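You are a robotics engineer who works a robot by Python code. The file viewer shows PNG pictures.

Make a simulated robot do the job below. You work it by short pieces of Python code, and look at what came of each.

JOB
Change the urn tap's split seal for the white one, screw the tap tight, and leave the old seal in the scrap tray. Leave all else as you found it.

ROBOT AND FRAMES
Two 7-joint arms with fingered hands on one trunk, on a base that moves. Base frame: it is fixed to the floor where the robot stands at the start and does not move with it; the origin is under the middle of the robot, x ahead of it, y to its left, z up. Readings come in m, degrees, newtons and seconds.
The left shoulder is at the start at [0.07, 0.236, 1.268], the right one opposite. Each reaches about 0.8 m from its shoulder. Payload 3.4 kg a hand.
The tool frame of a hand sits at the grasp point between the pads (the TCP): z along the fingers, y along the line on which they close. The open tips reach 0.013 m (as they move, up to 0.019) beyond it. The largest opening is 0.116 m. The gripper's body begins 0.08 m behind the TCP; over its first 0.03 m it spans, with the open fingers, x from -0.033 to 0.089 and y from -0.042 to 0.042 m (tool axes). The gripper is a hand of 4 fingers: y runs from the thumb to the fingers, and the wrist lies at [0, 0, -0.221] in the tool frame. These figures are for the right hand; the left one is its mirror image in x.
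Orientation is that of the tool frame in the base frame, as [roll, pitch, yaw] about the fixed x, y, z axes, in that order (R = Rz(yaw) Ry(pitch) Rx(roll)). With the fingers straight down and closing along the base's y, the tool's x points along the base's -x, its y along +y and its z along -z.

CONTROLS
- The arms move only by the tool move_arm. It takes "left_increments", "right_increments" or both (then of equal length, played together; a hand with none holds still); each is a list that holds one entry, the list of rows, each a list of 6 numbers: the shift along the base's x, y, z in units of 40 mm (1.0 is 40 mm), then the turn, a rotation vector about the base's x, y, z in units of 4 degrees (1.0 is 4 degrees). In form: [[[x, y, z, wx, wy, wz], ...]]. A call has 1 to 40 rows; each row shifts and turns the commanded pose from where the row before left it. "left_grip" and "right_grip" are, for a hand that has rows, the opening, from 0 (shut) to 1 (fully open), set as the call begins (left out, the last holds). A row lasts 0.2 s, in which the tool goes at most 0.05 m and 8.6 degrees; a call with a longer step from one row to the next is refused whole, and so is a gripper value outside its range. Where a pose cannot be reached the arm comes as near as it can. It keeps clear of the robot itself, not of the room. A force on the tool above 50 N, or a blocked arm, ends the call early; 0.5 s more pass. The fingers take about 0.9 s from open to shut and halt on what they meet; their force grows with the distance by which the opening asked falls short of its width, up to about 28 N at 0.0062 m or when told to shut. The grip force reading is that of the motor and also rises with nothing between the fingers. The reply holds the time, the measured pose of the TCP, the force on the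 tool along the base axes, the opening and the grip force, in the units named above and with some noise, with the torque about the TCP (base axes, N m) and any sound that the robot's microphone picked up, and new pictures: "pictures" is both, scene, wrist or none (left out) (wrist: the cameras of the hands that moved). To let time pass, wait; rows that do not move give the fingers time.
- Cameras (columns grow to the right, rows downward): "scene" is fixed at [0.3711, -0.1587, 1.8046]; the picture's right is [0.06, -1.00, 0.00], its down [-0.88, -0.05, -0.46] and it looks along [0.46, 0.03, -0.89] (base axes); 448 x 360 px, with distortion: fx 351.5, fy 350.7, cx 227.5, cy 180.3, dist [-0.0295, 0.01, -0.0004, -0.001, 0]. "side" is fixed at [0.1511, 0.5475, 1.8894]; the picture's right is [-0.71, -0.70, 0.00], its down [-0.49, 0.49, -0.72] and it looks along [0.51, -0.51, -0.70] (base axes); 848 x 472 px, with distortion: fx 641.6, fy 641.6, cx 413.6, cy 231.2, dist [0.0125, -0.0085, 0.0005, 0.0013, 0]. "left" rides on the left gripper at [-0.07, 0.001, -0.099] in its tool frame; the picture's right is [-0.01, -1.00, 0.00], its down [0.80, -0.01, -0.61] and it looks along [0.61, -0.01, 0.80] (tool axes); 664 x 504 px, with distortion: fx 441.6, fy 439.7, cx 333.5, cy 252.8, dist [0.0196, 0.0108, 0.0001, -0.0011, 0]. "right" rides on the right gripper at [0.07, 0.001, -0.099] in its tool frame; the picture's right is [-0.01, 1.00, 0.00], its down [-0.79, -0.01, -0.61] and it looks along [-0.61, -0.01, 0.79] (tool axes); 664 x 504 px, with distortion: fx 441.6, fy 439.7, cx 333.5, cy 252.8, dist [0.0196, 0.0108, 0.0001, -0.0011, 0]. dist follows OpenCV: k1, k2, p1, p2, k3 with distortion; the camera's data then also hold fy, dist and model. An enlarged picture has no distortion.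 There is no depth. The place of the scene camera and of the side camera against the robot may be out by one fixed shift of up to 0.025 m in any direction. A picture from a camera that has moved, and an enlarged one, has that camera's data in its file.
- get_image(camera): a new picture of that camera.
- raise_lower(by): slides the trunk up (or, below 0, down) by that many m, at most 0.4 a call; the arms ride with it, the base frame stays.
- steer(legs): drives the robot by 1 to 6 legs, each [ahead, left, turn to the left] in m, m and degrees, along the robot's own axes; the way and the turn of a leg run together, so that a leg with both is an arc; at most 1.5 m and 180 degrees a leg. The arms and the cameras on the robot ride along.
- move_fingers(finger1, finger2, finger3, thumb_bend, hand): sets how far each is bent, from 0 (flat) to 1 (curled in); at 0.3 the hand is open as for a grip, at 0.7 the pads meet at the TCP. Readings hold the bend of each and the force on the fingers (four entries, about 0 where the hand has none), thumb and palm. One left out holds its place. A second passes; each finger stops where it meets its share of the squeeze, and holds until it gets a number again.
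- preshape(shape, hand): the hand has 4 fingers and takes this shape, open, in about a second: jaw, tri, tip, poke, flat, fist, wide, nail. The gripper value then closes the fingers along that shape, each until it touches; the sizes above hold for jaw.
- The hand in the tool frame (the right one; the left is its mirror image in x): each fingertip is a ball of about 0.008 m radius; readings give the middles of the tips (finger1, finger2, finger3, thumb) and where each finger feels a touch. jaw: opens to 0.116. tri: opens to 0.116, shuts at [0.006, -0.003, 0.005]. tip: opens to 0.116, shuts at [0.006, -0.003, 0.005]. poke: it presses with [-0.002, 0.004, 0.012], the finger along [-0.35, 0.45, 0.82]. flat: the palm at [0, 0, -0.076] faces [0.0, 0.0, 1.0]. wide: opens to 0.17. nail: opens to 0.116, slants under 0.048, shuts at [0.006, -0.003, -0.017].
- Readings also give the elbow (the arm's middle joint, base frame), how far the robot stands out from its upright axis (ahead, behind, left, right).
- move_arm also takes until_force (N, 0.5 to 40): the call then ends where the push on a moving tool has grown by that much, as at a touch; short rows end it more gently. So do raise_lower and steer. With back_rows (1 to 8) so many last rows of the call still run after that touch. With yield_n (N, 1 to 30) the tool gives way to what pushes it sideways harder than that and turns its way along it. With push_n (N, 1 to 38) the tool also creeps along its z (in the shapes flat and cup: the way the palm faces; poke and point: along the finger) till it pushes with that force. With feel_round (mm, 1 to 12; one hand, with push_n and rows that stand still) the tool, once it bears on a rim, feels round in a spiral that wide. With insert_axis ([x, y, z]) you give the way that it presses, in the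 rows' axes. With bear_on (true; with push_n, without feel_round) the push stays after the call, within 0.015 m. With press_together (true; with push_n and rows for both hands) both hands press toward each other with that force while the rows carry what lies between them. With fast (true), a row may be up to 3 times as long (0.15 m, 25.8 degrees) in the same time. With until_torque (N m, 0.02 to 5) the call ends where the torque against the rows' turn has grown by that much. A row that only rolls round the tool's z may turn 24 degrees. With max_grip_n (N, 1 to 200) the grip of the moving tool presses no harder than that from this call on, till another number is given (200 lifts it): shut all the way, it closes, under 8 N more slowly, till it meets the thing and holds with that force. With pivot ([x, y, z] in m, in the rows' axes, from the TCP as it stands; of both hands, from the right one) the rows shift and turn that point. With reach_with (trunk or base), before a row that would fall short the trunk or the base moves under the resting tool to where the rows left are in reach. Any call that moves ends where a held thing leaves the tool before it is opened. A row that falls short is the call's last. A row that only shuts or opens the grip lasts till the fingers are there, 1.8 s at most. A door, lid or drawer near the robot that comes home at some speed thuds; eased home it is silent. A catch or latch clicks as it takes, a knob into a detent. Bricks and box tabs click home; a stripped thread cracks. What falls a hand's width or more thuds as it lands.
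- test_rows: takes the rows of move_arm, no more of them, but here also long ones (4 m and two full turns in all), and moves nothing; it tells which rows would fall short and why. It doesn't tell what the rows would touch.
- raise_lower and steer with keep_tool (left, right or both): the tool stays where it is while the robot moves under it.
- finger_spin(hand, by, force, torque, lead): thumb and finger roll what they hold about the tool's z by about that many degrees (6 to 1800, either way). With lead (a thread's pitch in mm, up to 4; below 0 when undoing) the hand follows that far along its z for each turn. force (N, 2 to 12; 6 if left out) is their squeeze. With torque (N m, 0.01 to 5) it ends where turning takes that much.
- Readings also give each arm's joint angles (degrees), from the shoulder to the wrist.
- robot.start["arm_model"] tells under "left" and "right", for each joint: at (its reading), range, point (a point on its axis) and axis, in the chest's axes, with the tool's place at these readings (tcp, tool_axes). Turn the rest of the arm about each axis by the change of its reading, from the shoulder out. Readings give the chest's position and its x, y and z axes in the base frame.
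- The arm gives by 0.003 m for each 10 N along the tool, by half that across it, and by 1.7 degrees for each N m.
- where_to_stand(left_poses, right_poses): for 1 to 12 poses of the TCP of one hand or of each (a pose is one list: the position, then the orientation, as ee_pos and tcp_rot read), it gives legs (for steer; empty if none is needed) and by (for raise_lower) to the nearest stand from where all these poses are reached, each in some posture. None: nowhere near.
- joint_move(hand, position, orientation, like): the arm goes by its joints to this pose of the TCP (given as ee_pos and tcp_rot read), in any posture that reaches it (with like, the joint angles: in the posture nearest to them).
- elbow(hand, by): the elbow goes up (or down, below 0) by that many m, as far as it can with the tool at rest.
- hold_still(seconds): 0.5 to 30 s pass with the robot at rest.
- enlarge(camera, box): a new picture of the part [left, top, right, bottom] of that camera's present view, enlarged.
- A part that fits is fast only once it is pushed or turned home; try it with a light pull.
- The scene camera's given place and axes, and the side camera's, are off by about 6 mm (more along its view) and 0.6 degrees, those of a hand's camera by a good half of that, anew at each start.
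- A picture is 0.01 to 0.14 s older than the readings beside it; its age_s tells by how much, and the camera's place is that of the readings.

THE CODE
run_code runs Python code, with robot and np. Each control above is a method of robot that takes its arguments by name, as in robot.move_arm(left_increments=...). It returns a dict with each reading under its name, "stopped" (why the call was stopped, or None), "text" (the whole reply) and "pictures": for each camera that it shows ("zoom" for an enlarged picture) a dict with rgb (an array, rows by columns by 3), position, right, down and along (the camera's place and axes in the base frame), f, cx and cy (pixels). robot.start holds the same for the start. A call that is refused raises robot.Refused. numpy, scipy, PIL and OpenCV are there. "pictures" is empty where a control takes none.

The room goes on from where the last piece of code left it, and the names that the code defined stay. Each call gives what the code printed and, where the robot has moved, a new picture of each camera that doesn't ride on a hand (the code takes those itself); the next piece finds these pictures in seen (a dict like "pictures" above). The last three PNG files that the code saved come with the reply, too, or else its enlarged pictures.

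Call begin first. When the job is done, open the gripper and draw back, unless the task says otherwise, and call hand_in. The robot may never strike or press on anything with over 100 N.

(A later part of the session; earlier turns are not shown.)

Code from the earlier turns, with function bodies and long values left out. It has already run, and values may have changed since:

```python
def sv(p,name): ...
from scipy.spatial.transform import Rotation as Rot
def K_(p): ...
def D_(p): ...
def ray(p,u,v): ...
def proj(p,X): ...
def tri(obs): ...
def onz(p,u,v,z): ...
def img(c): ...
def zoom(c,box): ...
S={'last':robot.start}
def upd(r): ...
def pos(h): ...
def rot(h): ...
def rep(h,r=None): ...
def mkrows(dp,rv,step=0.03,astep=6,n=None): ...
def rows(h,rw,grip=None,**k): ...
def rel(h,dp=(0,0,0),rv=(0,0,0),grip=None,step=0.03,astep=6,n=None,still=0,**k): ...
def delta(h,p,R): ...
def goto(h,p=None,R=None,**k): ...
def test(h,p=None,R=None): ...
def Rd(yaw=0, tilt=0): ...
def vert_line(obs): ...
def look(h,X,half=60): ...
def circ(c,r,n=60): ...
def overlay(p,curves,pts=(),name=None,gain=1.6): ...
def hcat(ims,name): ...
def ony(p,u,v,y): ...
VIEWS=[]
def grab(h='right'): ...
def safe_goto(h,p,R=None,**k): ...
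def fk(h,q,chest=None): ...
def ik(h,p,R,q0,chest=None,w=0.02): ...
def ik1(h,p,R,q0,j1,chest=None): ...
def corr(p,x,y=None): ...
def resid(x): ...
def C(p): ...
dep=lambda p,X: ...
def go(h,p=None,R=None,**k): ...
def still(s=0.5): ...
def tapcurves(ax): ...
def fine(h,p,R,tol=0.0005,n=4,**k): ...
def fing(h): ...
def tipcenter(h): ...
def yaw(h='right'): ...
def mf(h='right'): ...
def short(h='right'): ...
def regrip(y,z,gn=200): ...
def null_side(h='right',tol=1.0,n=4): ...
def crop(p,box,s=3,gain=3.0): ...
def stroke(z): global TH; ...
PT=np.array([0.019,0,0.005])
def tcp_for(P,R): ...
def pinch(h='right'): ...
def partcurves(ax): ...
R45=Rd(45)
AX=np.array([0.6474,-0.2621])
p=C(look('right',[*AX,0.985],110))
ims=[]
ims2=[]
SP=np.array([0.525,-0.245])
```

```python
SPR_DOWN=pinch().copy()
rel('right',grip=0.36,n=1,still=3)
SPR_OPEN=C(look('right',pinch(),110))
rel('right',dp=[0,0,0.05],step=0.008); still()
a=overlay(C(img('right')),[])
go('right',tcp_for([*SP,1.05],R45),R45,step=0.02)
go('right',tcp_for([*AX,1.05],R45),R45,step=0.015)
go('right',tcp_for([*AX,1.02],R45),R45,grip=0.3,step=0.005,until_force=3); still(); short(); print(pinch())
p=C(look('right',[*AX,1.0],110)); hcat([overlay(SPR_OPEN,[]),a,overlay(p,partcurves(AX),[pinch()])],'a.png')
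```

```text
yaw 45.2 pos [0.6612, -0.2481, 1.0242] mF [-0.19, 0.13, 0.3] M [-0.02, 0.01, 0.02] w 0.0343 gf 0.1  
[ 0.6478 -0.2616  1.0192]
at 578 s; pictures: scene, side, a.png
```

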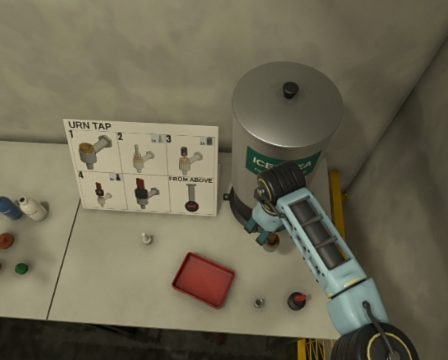

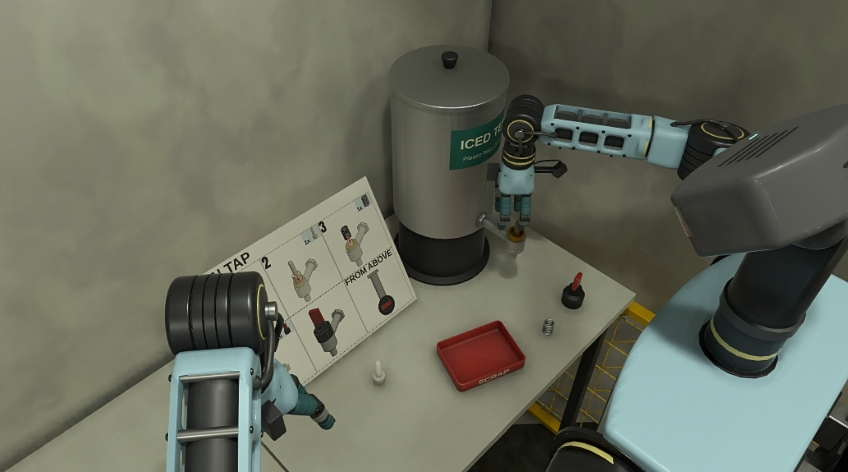

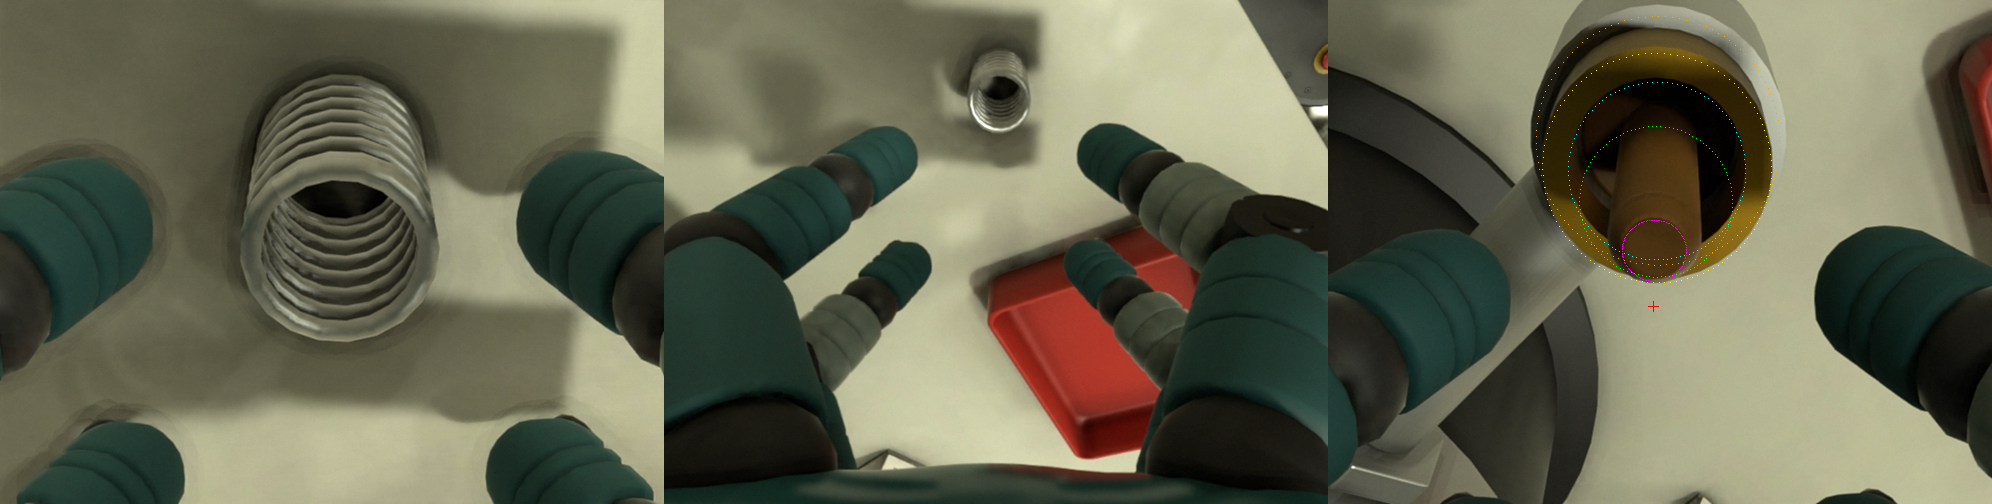

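```python
def toolzoom(): return C(zoom('right',[190,25,480,245]))
def sidezoom(): return zoom('side',[465,180,565,260])
go('right',tcp_for([*AX,0.9915],R45),R45,step=0.003,until_force=3); still(); short(); print(pinch())
OLD_OPEN=toolzoom()
r=rel('right',grip=0.0,n=1,still=6,max_grip_n=6); short(); fing('right'); print(S['last'].get('right_touch'),pinch())
OLD_SEAT=dict(pinch=pinch().copy(),hand=toolzoom(),side=sidezoom())
hcat([overlay(OLD_OPEN,partcurves(AX),[pinch()]),overlay(OLD_SEAT['hand'],partcurves(AX),[pinch()])],'a.png')
crop(OLD_SEAT['side'],(300,60,600,440),2,2.0).save('b.png')
```

```text
yaw 44.7 pos [0.6613, -0.2495, 0.995] mF [0.35, 0.14, -0.03] M [-0.02, -0.02, -0.03] w 0.0343 gf 0.0  
[ 0.6478 -0.2629  0.99  ]
yaw 44.7 pos [0.6613, -0.2495, 0.995] mF [-0.05, 0.17, -0.08] M [0.01, 0.01, 0.01] w 0.0057 gf 5.6  
  tips [[0.0183, 0.0137, 0.0044], [-0.019, 0.0059, 0.0041], [-0.0182, -0.0064, 0.0049], [0.0184, -0.0111, 0.0037]] ff [4.9, 0.1, 0.1, 0.0, 4.9, 0.1] bend [0.67, 0.71, 0.71, 0.67]
[[0.0182, 0.0069, 0.0037], None, None, [0.018, -0.0048, 0.0041]] [ 0.6478 -0.2629  0.99  ]
at 584 s; pictures: scene, side, a.png, b.png
```

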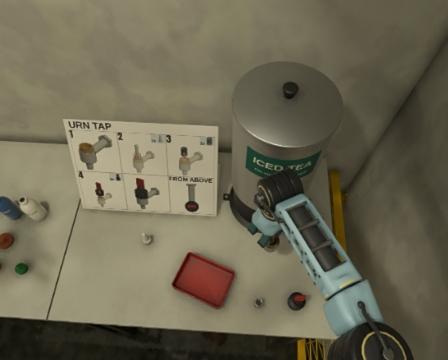

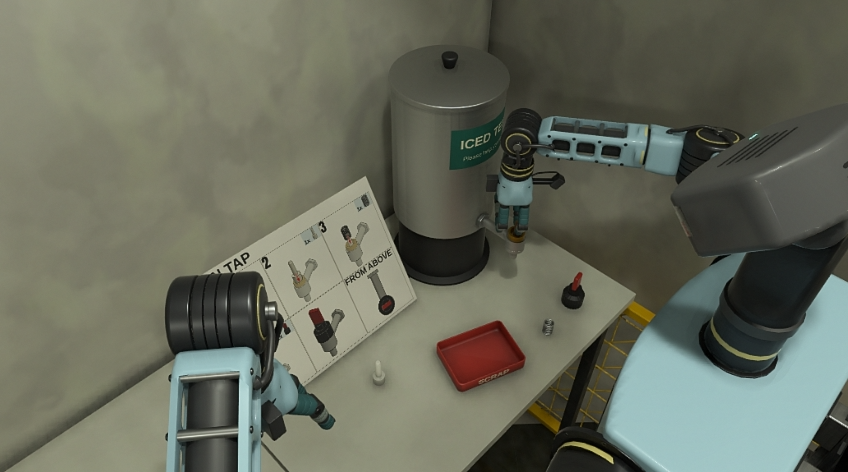

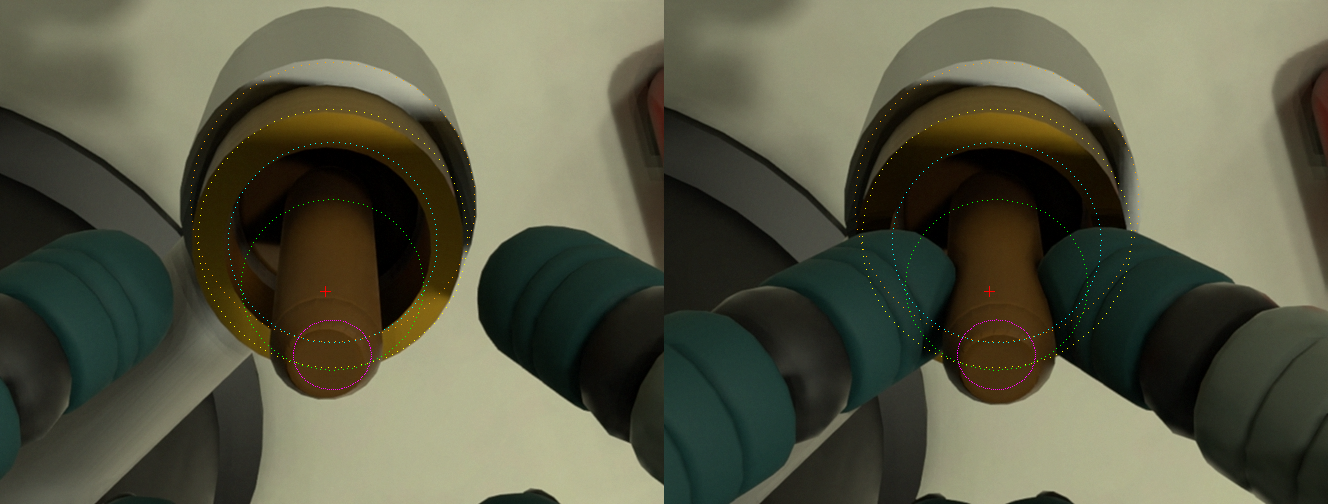

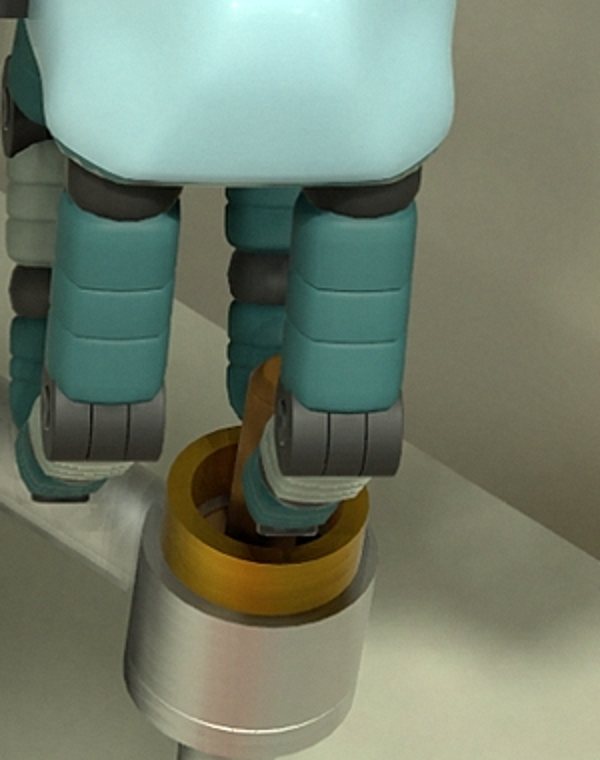

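```python
OLD=[]
for d in(0.003,0.007,0.015,0.015,0.008,0.012):
    r=rel('right',dp=[0,0,d],step=0.0015,still=3,until_force=4); short(); fing('right')
    OLD.append(dict(pinch=pinch().copy(),hand=toolzoom(),side=sidezoom()))
    if r['stopped']: break
hcat([overlay(o['hand'],[]) for o in OLD[-3:]],'a.png')
hcat([crop(o['side'],(300,60,600,440),2,2.0) for o in OLD[-3:]],'b.png')
```

```text
yaw 44.7 pos [0.66, -0.2499, 0.9995] mF [0.12, -0.16, 0.15] M [0.01, 0.03, -0.03] w 0.0057 gf 5.8  
  tips [[0.0183, 0.0137, 0.0044], [-0.019, 0.0059, 0.0041], [-0.0182, -0.0064, 0.0049], [0.0184, -0.0111, 0.0037]] ff [5.0, 0.0, 0.1, 0.0, 4.9, 0.0] bend [0.67, 0.71, 0.71, 0.67]
yaw 44.7 pos [0.6608, -0.25, 1.0058] mF [0.36, -0.18, -0.26] M [0.0, 0.01, -0.02] w 0.0057 gf 6.2  
  tips [[0.0183, 0.0137, 0.0044], [-0.019, 0.0059, 0.0041], [-0.0182, -0.0064, 0.0049], [0.0184, -0.0111, 0.0037]] ff [4.9, 0.1, 0.1, 0.0, 5.0, 0.1] bend [0.67, 0.71, 0.71, 0.67]
yaw 44.7 pos [0.6604, -0.2496, 1.0216] mF [0.1, -0.15, -0.31] M [-0.02, 0.0, -0.01] w 0.0057 gf 6.2  
  tips [[0.0183, 0.0137, 0.0044], [-0.019, 0.0059, 0.0041], [-0.0182, -0.0064, 0.0049], [0.0184, -0.0111, 0.0037]] ff [4.8, 0.0, 0.0, 0.0, 4.9, 0.0] bend [0.67, 0.71, 0.71, 0.67]
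yaw 44.7 pos [0.6609, -0.2493, 1.0363] mF [0.15, -0.03, 0.15] M [-0.04, 0.0, -0.02] w 0.0057 gf 6.4  
  tips [[0.0183, 0.0137, 0.0044], [-0.019, 0.0059, 0.0041], [-0.0182, -0.0064, 0.0049], [0.0184, -0.0111, 0.0037]] ff [4.9, 0.0, 0.0, 0.0, 4.9, 0.1] bend [0.67, 0.71, 0.71, 0.67]
yaw 44.7 pos [0.6597, -0.2488, 1.044] mF [0.14, -0.02, 0.21] M [0.01, 0.03, -0.02] w 0.0057 gf 6.2  
  tips [[0.0183, 0.0137, 0.0044], [-0.019, 0.0059, 0.0041], [-0.0182, -0.0064, 0.0049], [0.0184, -0.0111, 0.0037]] ff [4.9, 0.0, 0.1, 0.0, 4.9, 0.0] bend [0.67, 0.71, 0.71, 0.67]
yaw 44.7 pos [0.6608, -0.2492, 1.056] mF [0.13, 0.15, -0.05] M [-0.01, -0.01, -0.01] w 0.0059 gf 6.4  
  tips [[0.0183, 0.0137, 0.0044], [-0.019, 0.0059, 0.0041], [-0.0182, -0.0064, 0.0049], [0.0192, -0.0105, 0.0035]] ff [5.4, 0.0, 0.1, 0.0, 5.5, 0.0] bend [0.67, 0.71, 0.71, 0.67]
at 597 s; pictures: scene, side, a.png, b.png
```

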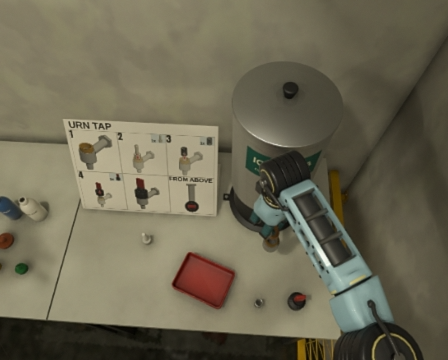

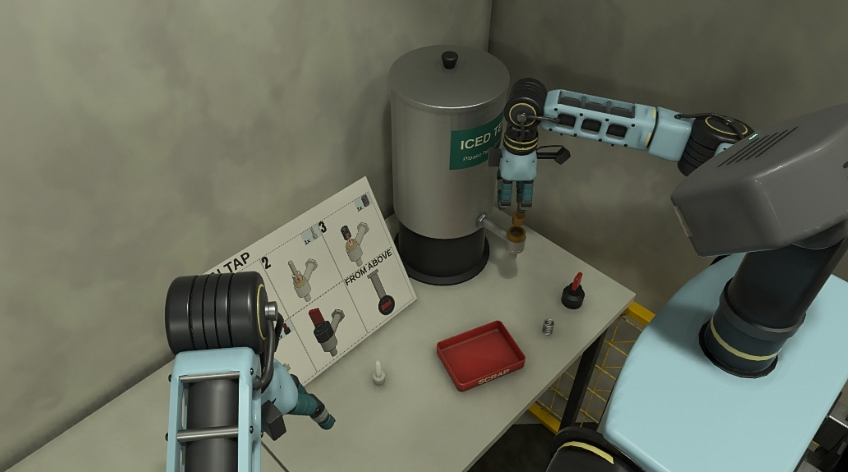

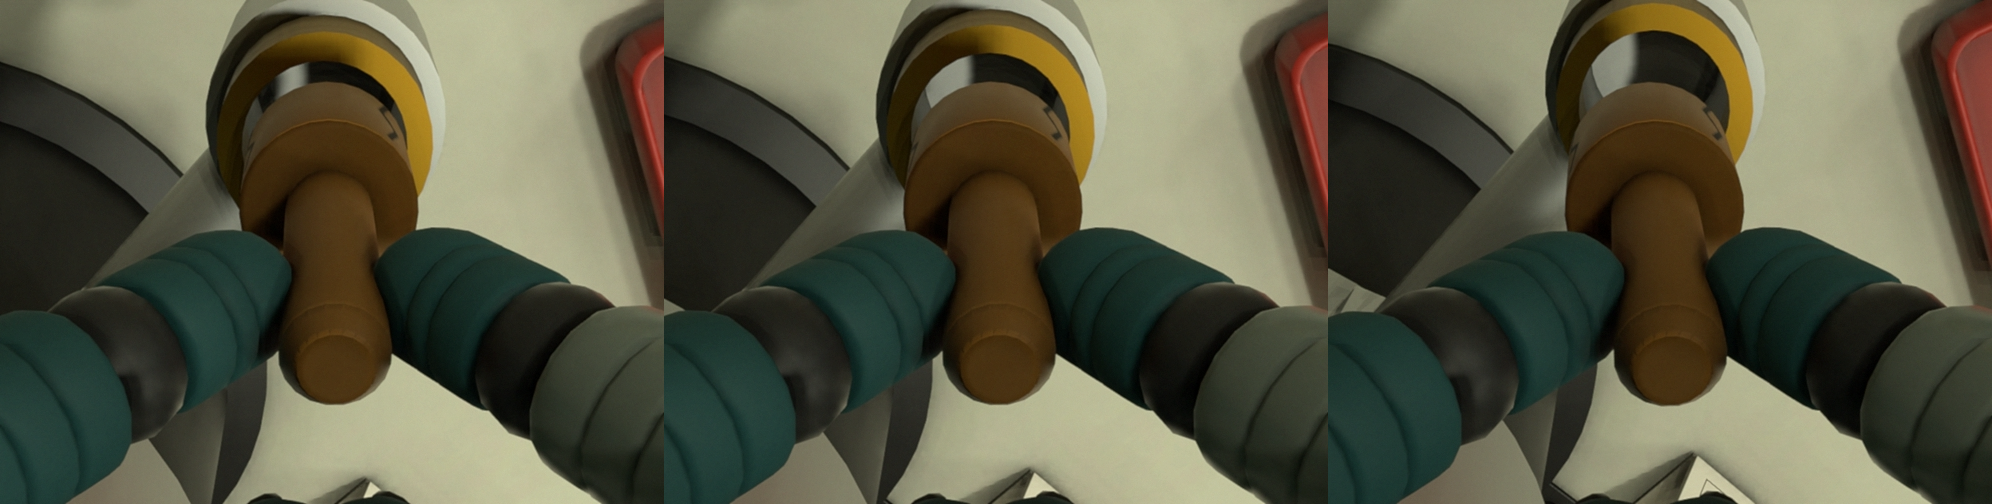

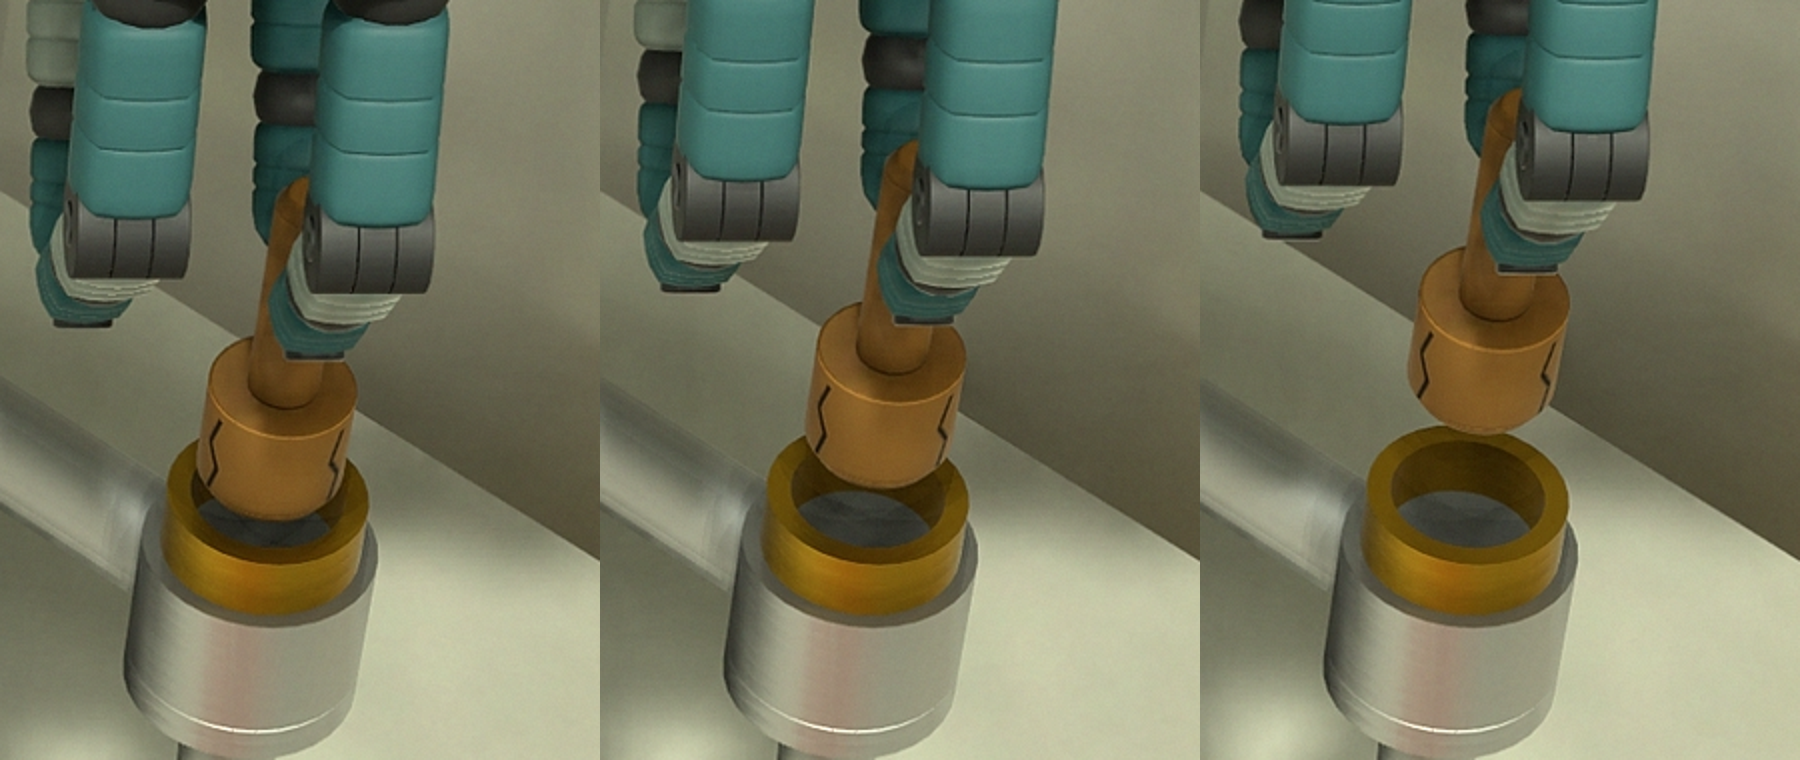

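```python
v=C(VIEWS[0]); cs=[onz(v,*uv,0.802) for uv in((464,40),(420,126),(311,84))]; print(cs); TR=((cs[0]+cs[2])/2)[:2]; print(TR)
rel('right',dp=[0,0,0.012],step=0.005)
go('right',tcp_for([0.585,-0.2,1.06],R45),R45,step=0.012)
go('right',tcp_for([*TR,1.0],R45),R45,step=0.015)
go('right',tcp_for([*TR,0.86],R45),R45,step=0.015); still(); short(); fing('right')
fine('right',tcp_for([*TR,0.86],R45),R45,tol=0.003)
r=rel('right',dp=[0,0,-0.036],step=0.001,until_force=1.5); still(); short(); fing('right'); print(pinch())
sv(zoom('side',[410,290,560,400]),'a.png'); overlay(C(img('right')),[],[],'b.png')
```

```text
[array([ 0.5556, -0.0024,  0.802 ]), array([ 0.6561, -0.0407,  0.802 ]), array([ 0.6032, -0.1784,  0.802 ])]
[ 0.5794 -0.0904]
yaw 44.7 pos [0.5915, -0.0772, 0.8645] mF [0.03, -0.15, 0.25] M [0.0, -0.02, 0.0] w 0.0061 gf 6.4  
  tips [[0.0183, 0.0137, 0.0044], [-0.019, 0.0059, 0.0041], [-0.0182, -0.0064, 0.0049], [0.0194, -0.0115, 0.0036]] ff [5.2, 0.0, 0.0, 0.0, 5.2, 0.0] bend [0.67, 0.71, 0.71, 0.67]
STOPPED stopped in row 28 (right hand): the force on the tool changed by as much as was asked; the commanded pose now lies on the row's line, as far along as the tool got
yaw 44.7 pos [0.5925, -0.0769, 0.8395] mF [-0.3, -0.04, -0.42] M [0.0, 0.0, 0.03] w 0.0062 gf 6.4  
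  tips [[0.0183, 0.0137, 0.0044], [-0.019, 0.0059, 0.0041], [-0.0182, -0.0064, 0.0049], [0.0194, -0.0115, 0.0036]] ff [5.5, 0.1, 0.0, 0.0, 5.5, 0.0] bend [0.67, 0.71, 0.71, 0.67]
[ 0.579  -0.0903  0.8345]
at 612 s; pictures: scene, side, a.png, b.png
```

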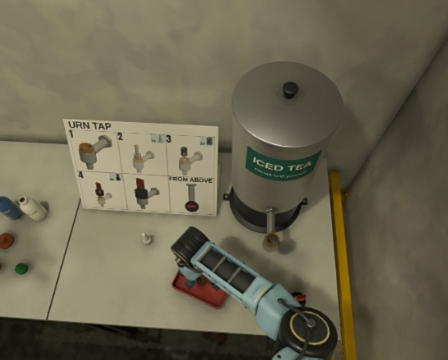

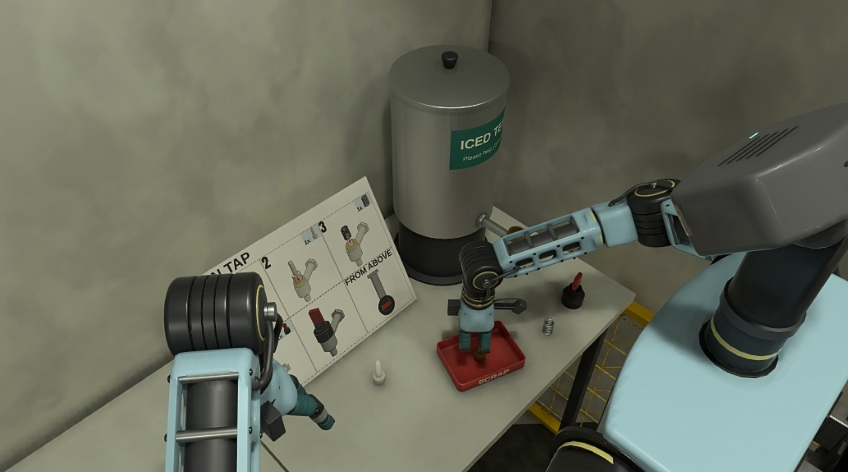

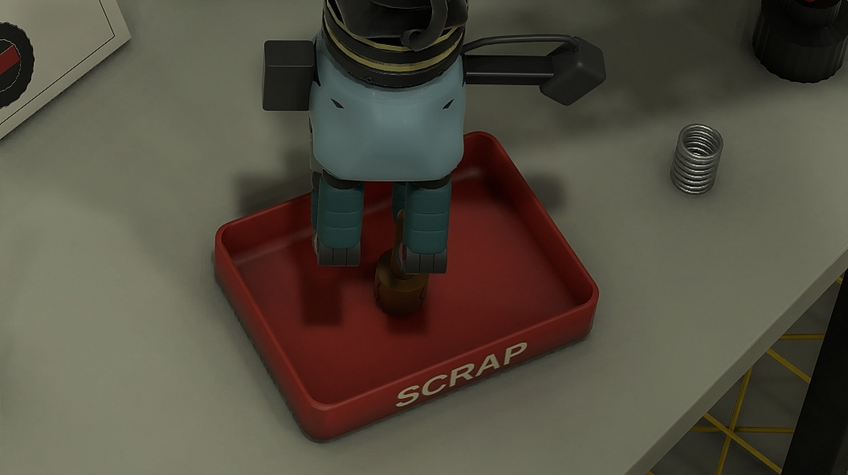

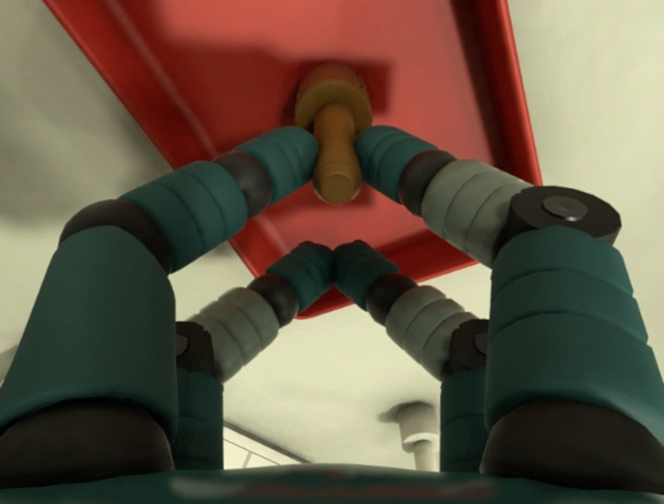

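```python
rel('right',grip=0.32,n=1,still=3)
rel('right',dp=[0,0,0.05],step=0.008); rel('right',dp=[0,0,0.06],step=0.015); still(); short()
sv(zoom('side',[410,290,560,400]),'a.png')
e=R45.as_euler('xyz',degrees=True).tolist()
NS=np.array([0.6858,0.0887])
ps=[tcp_for([*NS,z],R45).tolist()+e for z in(0.825,0.93)]
print(robot.where_to_stand(right_poses=ps)['text'])
print(robot.where_to_stand(right_poses=ps+[tcp_for([*AX,z],R45).tolist()+e for z in(0.98,1.08)])['text'])
print(test('right',ps[1][:3],R45))
```

```text
yaw 44.7 pos [0.5935, -0.0767, 0.9486] mF [-0.21, 0.03, 0.15] M [0.0, 0.01, -0.01] w 0.0381 gf 0.0  
legs: [[0.075, 0.0, 0.0], [0.0, 0.0, 15.0]]
by: -0.1
legs: [[0.075, 0.0, 0.0], [0.0, 0.0, 15.0]]
by: -0.1
right hand would fall short: row 7 (row 7: the arm is stretched; short by 0.005 m and 0.0 degrees; the last pose is in reach with the trunk moved by -0.05 m; with reach_with the robot looks for a place from which the rows are in reach)
right fingertips at the last pose, as now bent (base frame): [[0.666, 0.106, 0.931], [0.693, 0.133, 0.931], [0.73, 0.096, 0.931], [0.703, 0.069, 0.931]]
at 617 s; pictures: scene, side, a.png
```

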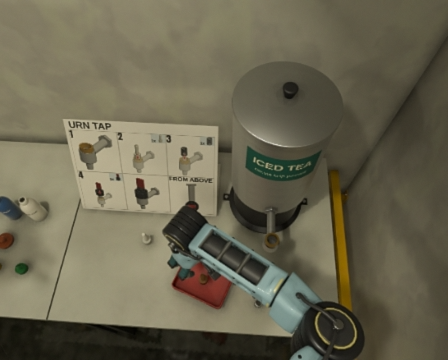

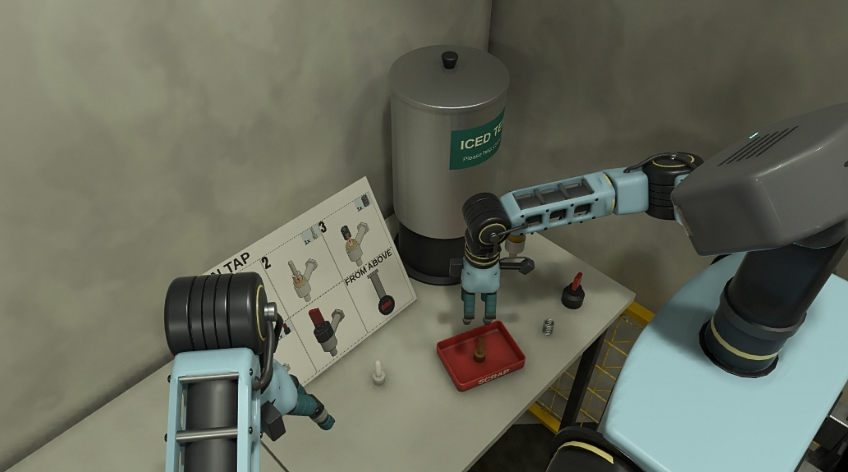

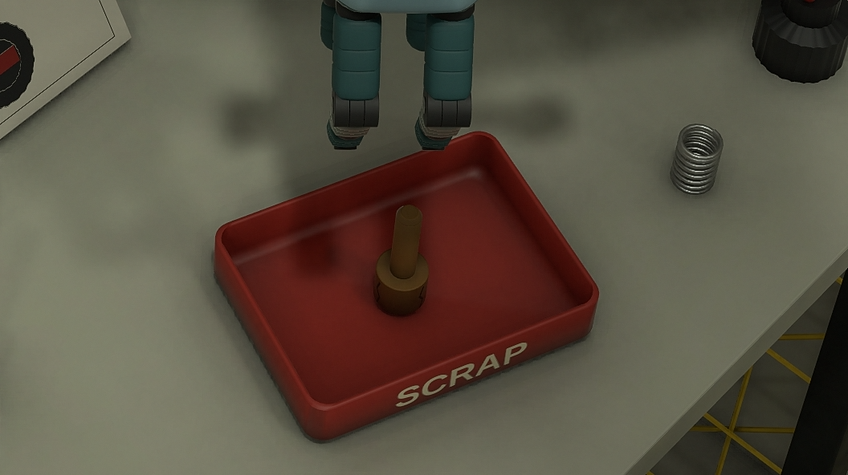

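```python
r=upd(robot.steer(legs=[[0.0,0.13,0]])); print(r['stopped'],r['robot x, y, heading'])
r=upd(robot.raise_lower(by=-0.1,keep_tool='right')); print(r['stopped'],r['chest position']); short()
go('right',tcp_for([*NS,0.92],R45),R45,step=0.015)
go('right',tcp_for([*NS,0.87],R45),R45,step=0.008); still(); short(); print(pinch(),S['last']['right_joint angles'])
def sealcurves(c,top): return [circ([*c,top+dz],r,120) for dz,r in((0,.004),(-0.004,0.006),(-0.045,.006),(-0.045,.012),(-0.065,.011))]
N1=toolzoom(); overlay(N1,sealcurves(NS,0.8464),[pinch()],'a.png',gain=1.2)
```

```text
None [0.1307, 0.1976, -0.0]
None [0.133, 0.2018, 1.2089]
yaw 44.7 pos [0.5926, 0.0536, 0.9499] mF [-0.21, 0.03, 0.15] M [0.0, 0.01, 0.01] w 0.0381 gf 0.1  
yaw 45.1 pos [0.6975, 0.1023, 0.8767] mF [0.32, 0.31, 0.06] M [0.0, 0.01, -0.01] w 0.0381 gf 0.1  
[0.6841 0.0888 0.8717] [71.2, 16.9, -78.6, 61.4, -108.4, 86.3, 88.2]
at 627 s; pictures: scene, side, a.png
```

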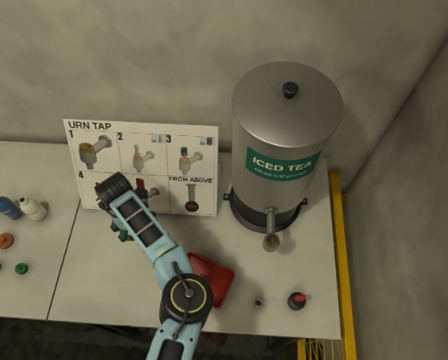

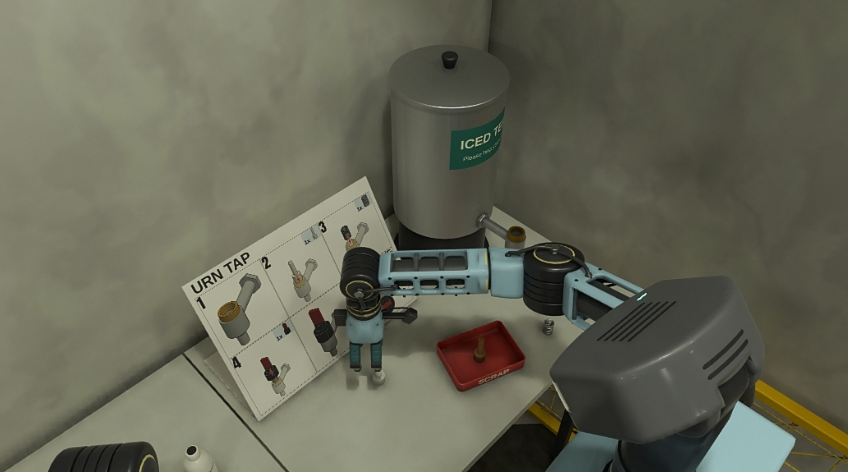

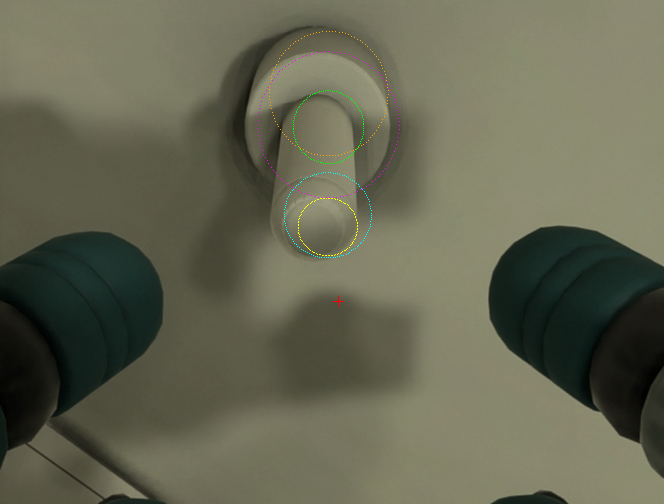

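```python
cp=np.mean([v['tR'].inv().apply(np.array(v['position'])-v['tp']) for v in VIEWS],0)
cR=Rot.concatenate([v['tR'].inv()*Rot.from_matrix(np.stack([v['right'],v['down'],v['along']],1)) for v in VIEWS]).mean().as_matrix()
print(cp,cR.T)
def T(p):
    q=dict(p);q['position']=cp;q['right'],q['down'],q['along']=cR.T;return C(q)
def tool_on(p,u,v,zt):
    return onz(T(p),u,v,zt)
print('pinch px',proj(T(N1),PT))
print('old top in tool',tool_on(OLD_OPEN,326,361,0.995-1.0055))
zt=pos('right')[2]-0.8464
a=tool_on(N1,315,231,zt); b=tool_on(N1,318.5,122,zt+0.045); print(a,b)
off=(a+b)/2-PT; off[2]=0; d=rot('right').apply(off); print(d)
rel('right',dp=d,n=1,still=1)
rel('right',dp=[0,0,-0.018],step=0.003,still=3,until_force=2); short(); print(pinch())
N2=toolzoom(); zt=pos('right')[2]-0.8464
def tcurves(xy,zt): return [circ([*xy,zt+dz],r,120) for dz,r in((0,.004),(0.004,0.006),(0.045,.006),(0.045,.012),(0.065,.011))]
overlay(T(N2),tcurves(PT[:2],zt),[PT],'a.png',gain=1.2)
```

```text
[ 0.0694  0.0006 -0.0998] [[-0.0086  1.     -0.0003]
 [-0.7949 -0.007  -0.6067]
 [-0.6067 -0.005   0.795 ]]
pinch px [319.6813 294.1871]
old top in tool [ 0.0188  0.0008 -0.0105]
[ 0.0165 -0.0009  0.0303] [ 0.0179 -0.0008  0.0753]
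[ 0.0019  0.0007 -0.    ]
yaw 45.1 pos [0.6994, 0.1018, 0.8573] mF [-0.25, 0.04, -0.13] M [-0.04, -0.04, -0.02] w 0.0381 gf 0.0  
[0.686  0.0883 0.8523]
at 630 s; pictures: scene, side, a.png
```

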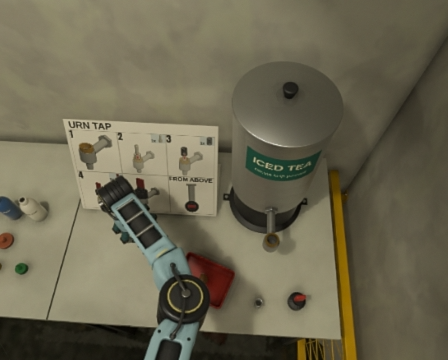

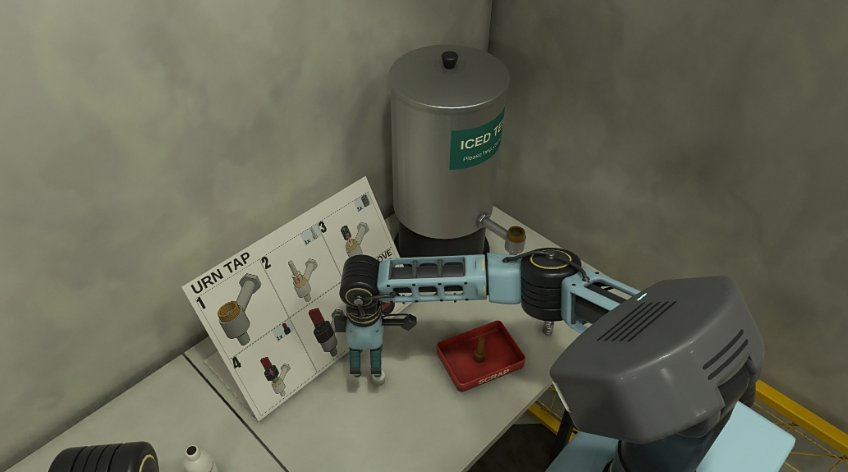

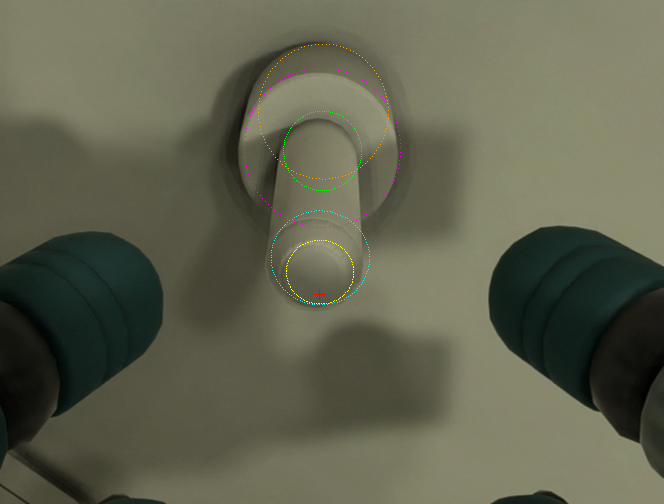

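```python
PV=np.array([0.0188,0.0008,0.005])
a=tool_on(N2,317,278,zt); off=a-PV; off[2]=0; d=rot('right').apply(off); print(a,d)
rel('right',dp=d,n=1,still=1)
rel('right',dp=[0,0,-0.021],step=0.003,still=3,until_force=2); short(); print(pinch())
N3=toolzoom(); zt=pos('right')[2]-0.8464; print(zt)
hcat([overlay(T(N3),tcurves(PV[:2],-0.0105),[PV],gain=1.2),overlay(T(OLD_OPEN),tcurves(PV[:2],-0.0105),[PV],gain=2)],'a.png')
```

```text
[ 0.0183 -0.0004  0.0109] [ 0.0012 -0.0005 -0.    ]
yaw 45.2 pos [0.7005, 0.1027, 0.8366] mF [0.17, -0.02, 0.02] M [0.04, 0.0, 0.0] w 0.0381 gf 0.1  
[0.6871 0.0892 0.8316]
-0.009800000000000031
at 632 s; pictures: scene, side, a.png
```

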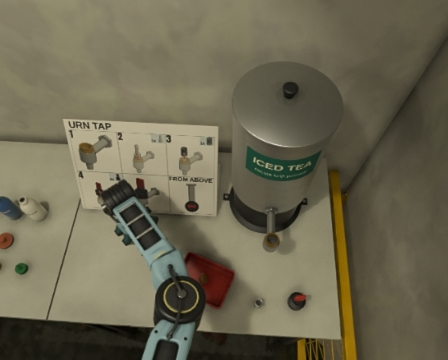

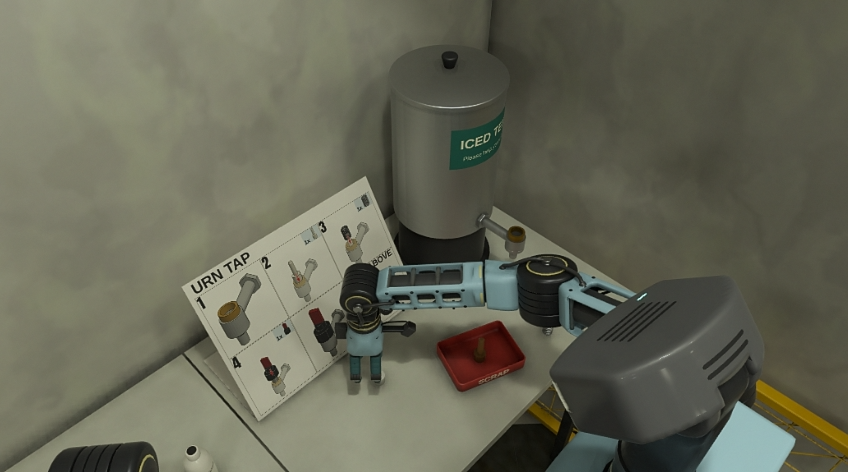

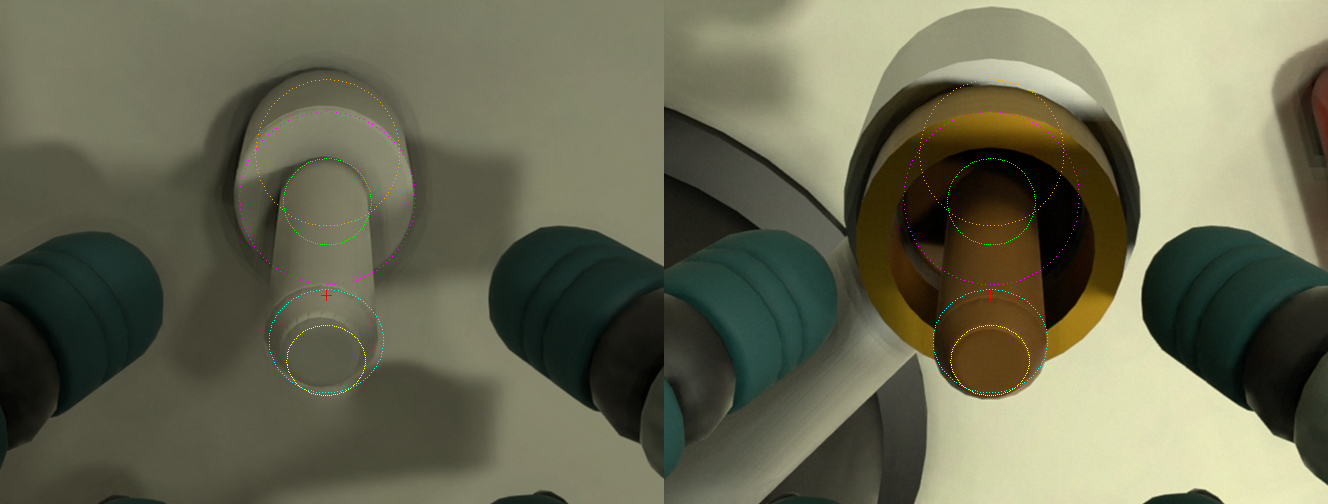

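```python
rel('right',dp=rot('right').apply([0.0011,-0.0003,0]),n=1,still=3)
N3=toolzoom()
r=rel('right',grip=0.0,n=1,still=6,max_grip_n=6); short(); fing('right'); print(S['last'].get('right_touch'),pinch())
N4=toolzoom()
r=rel('right',dp=[0,0,0.03],step=0.003,still=3); short(); fing('right')
N5=toolzoom()
hcat([overlay(T(n),tcurves(PV[:2],-0.0105),[PV],gain=1.3) for n in(N3,N4,N5)],'a.png')
```

```text
yaw 45.2 pos [0.7018, 0.1016, 0.8366] mF [-0.06, 0.14, 0.19] M [-0.01, -0.01, 0.02] w 0.0072 gf 5.9  
  tips [[0.0185, 0.011, 0.0038], [-0.019, 0.0054, 0.0049], [-0.0186, -0.0072, 0.0045], [0.0193, -0.0129, 0.0036]] ff [5.0, 0.0, 0.0, 0.0, 5.0, 0.0] bend [0.68, 0.71, 0.71, 0.66]
[[0.0191, 0.0055, 0.0036], None, None, [0.0183, -0.0073, 0.0036]] [0.6884 0.0881 0.8317]
yaw 45.2 pos [0.7006, 0.1, 0.8666] mF [0.2, 0.11, -0.03] M [-0.02, 0.02, 0.02] w 0.0062 gf 6.0  
  tips [[0.0185, 0.011, 0.0038], [-0.019, 0.0054, 0.0049], [-0.0186, -0.0072, 0.0045], [0.0193, -0.0129, 0.0036]] ff [5.4, 0.1, 0.1, 0.0, 5.4, 0.0] bend [0.68, 0.71, 0.71, 0.66]
at 639 s; pictures: scene, side, a.png
```

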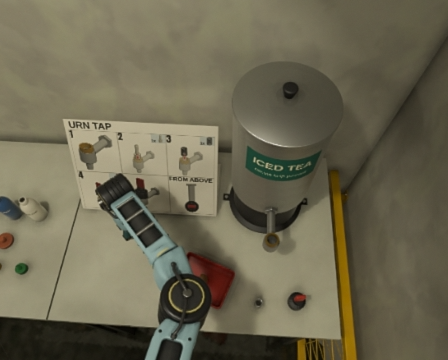

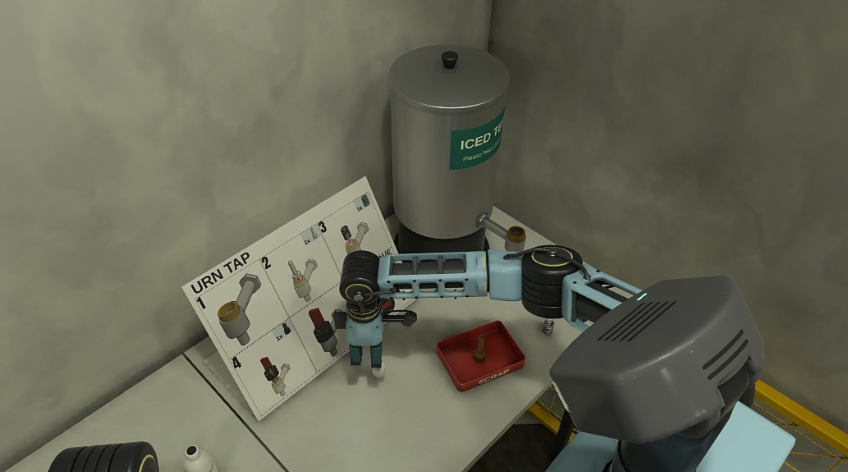

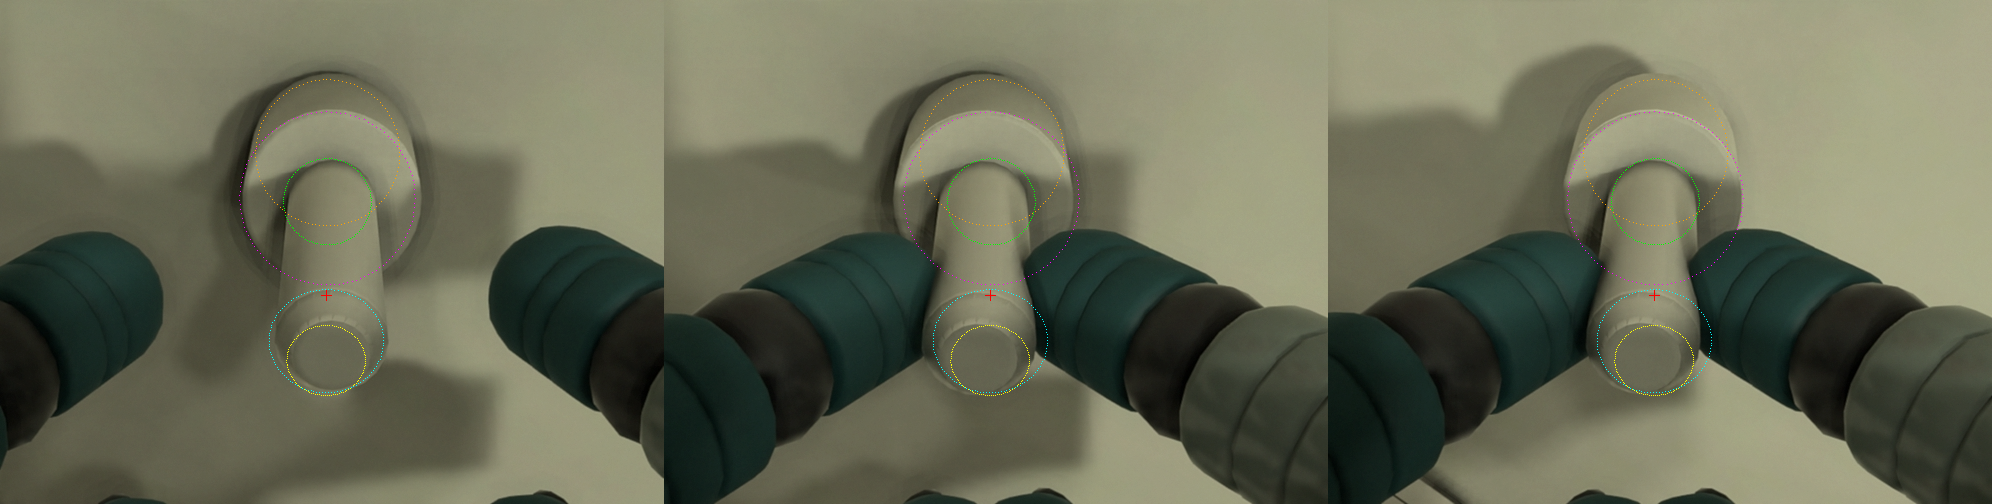

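```python
go('right',tcp_for([0.60,0.07,0.97],R45),R45,step=0.012)
r=upd(robot.raise_lower(by=0.1)); print(r['stopped'],r['chest position']); short()
r=upd(robot.steer(legs=[[0.0,-0.127,0]])); print(r['stopped'],r['robot x, y, heading']); short(); fing('right')
go('right',tcp_for([0.60,-0.22,1.07],R45),R45,step=0.012)
go('right',tcp_for([*AX,1.07],R45),R45,step=0.01)
go('right',tcp_for([*AX,1.042],R45),R45,step=0.004,until_force=2); still(); short(); fing('right'); print(pinch())
def show_cmp(o):
    h=toolzoom();s=sidezoom()
    hcat([overlay(h,[],gain=1.3),overlay(o['hand'],[],gain=1.6)],'a.png')
    hcat([crop(s,(300,60,600,440),2,1.7),crop(o['side'],(300,60,600,440),2,1.7)],'b.png'); print('ref pinch',o['pinch']); return h,s
h,s=show_cmp(OLD[4])
```

```text
None [0.1335, 0.2009, 1.3052]
yaw 44.7 pos [0.6129, 0.0836, 1.0742] mF [0.2, 0.11, -0.03] M [0.02, 0.02, -0.01] w 0.0062 gf 6.3  
None [0.1287, 0.0722, 0.2]
yaw 44.7 pos [0.6131, -0.0421, 1.0754] mF [0.2, 0.11, -0.03] M [0.02, 0.01, 0.05] w 0.0062 gf 5.7  
  tips [[0.0185, 0.011, 0.0038], [-0.019, 0.0054, 0.0049], [-0.0186, -0.0072, 0.0045], [0.0193, -0.0129, 0.0036]] ff [5.4, 0.0, 0.0, 0.1, 5.5, 0.0] bend [0.68, 0.71, 0.71, 0.66]
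yaw 45.2 pos [0.6622, -0.2482, 1.0481] mF [-0.12, -0.33, -0.02] M [-0.01, 0.0, 0.02] w 0.0054 gf 5.8  
  tips [[0.0185, 0.011, 0.0038], [-0.019, 0.0054, 0.0049], [-0.0186, -0.0072, 0.0045], [0.0194, -0.0121, 0.0044]] ff [4.9, 0.0, 0.0, 0.1, 5.0, 0.0] bend [0.68, 0.71, 0.71, 0.66]
[ 0.6488 -0.2617  1.0431]
ref pinch [ 0.6462 -0.2622  1.039 ]
at 654 s; pictures: scene, side, a.png, b.png
```

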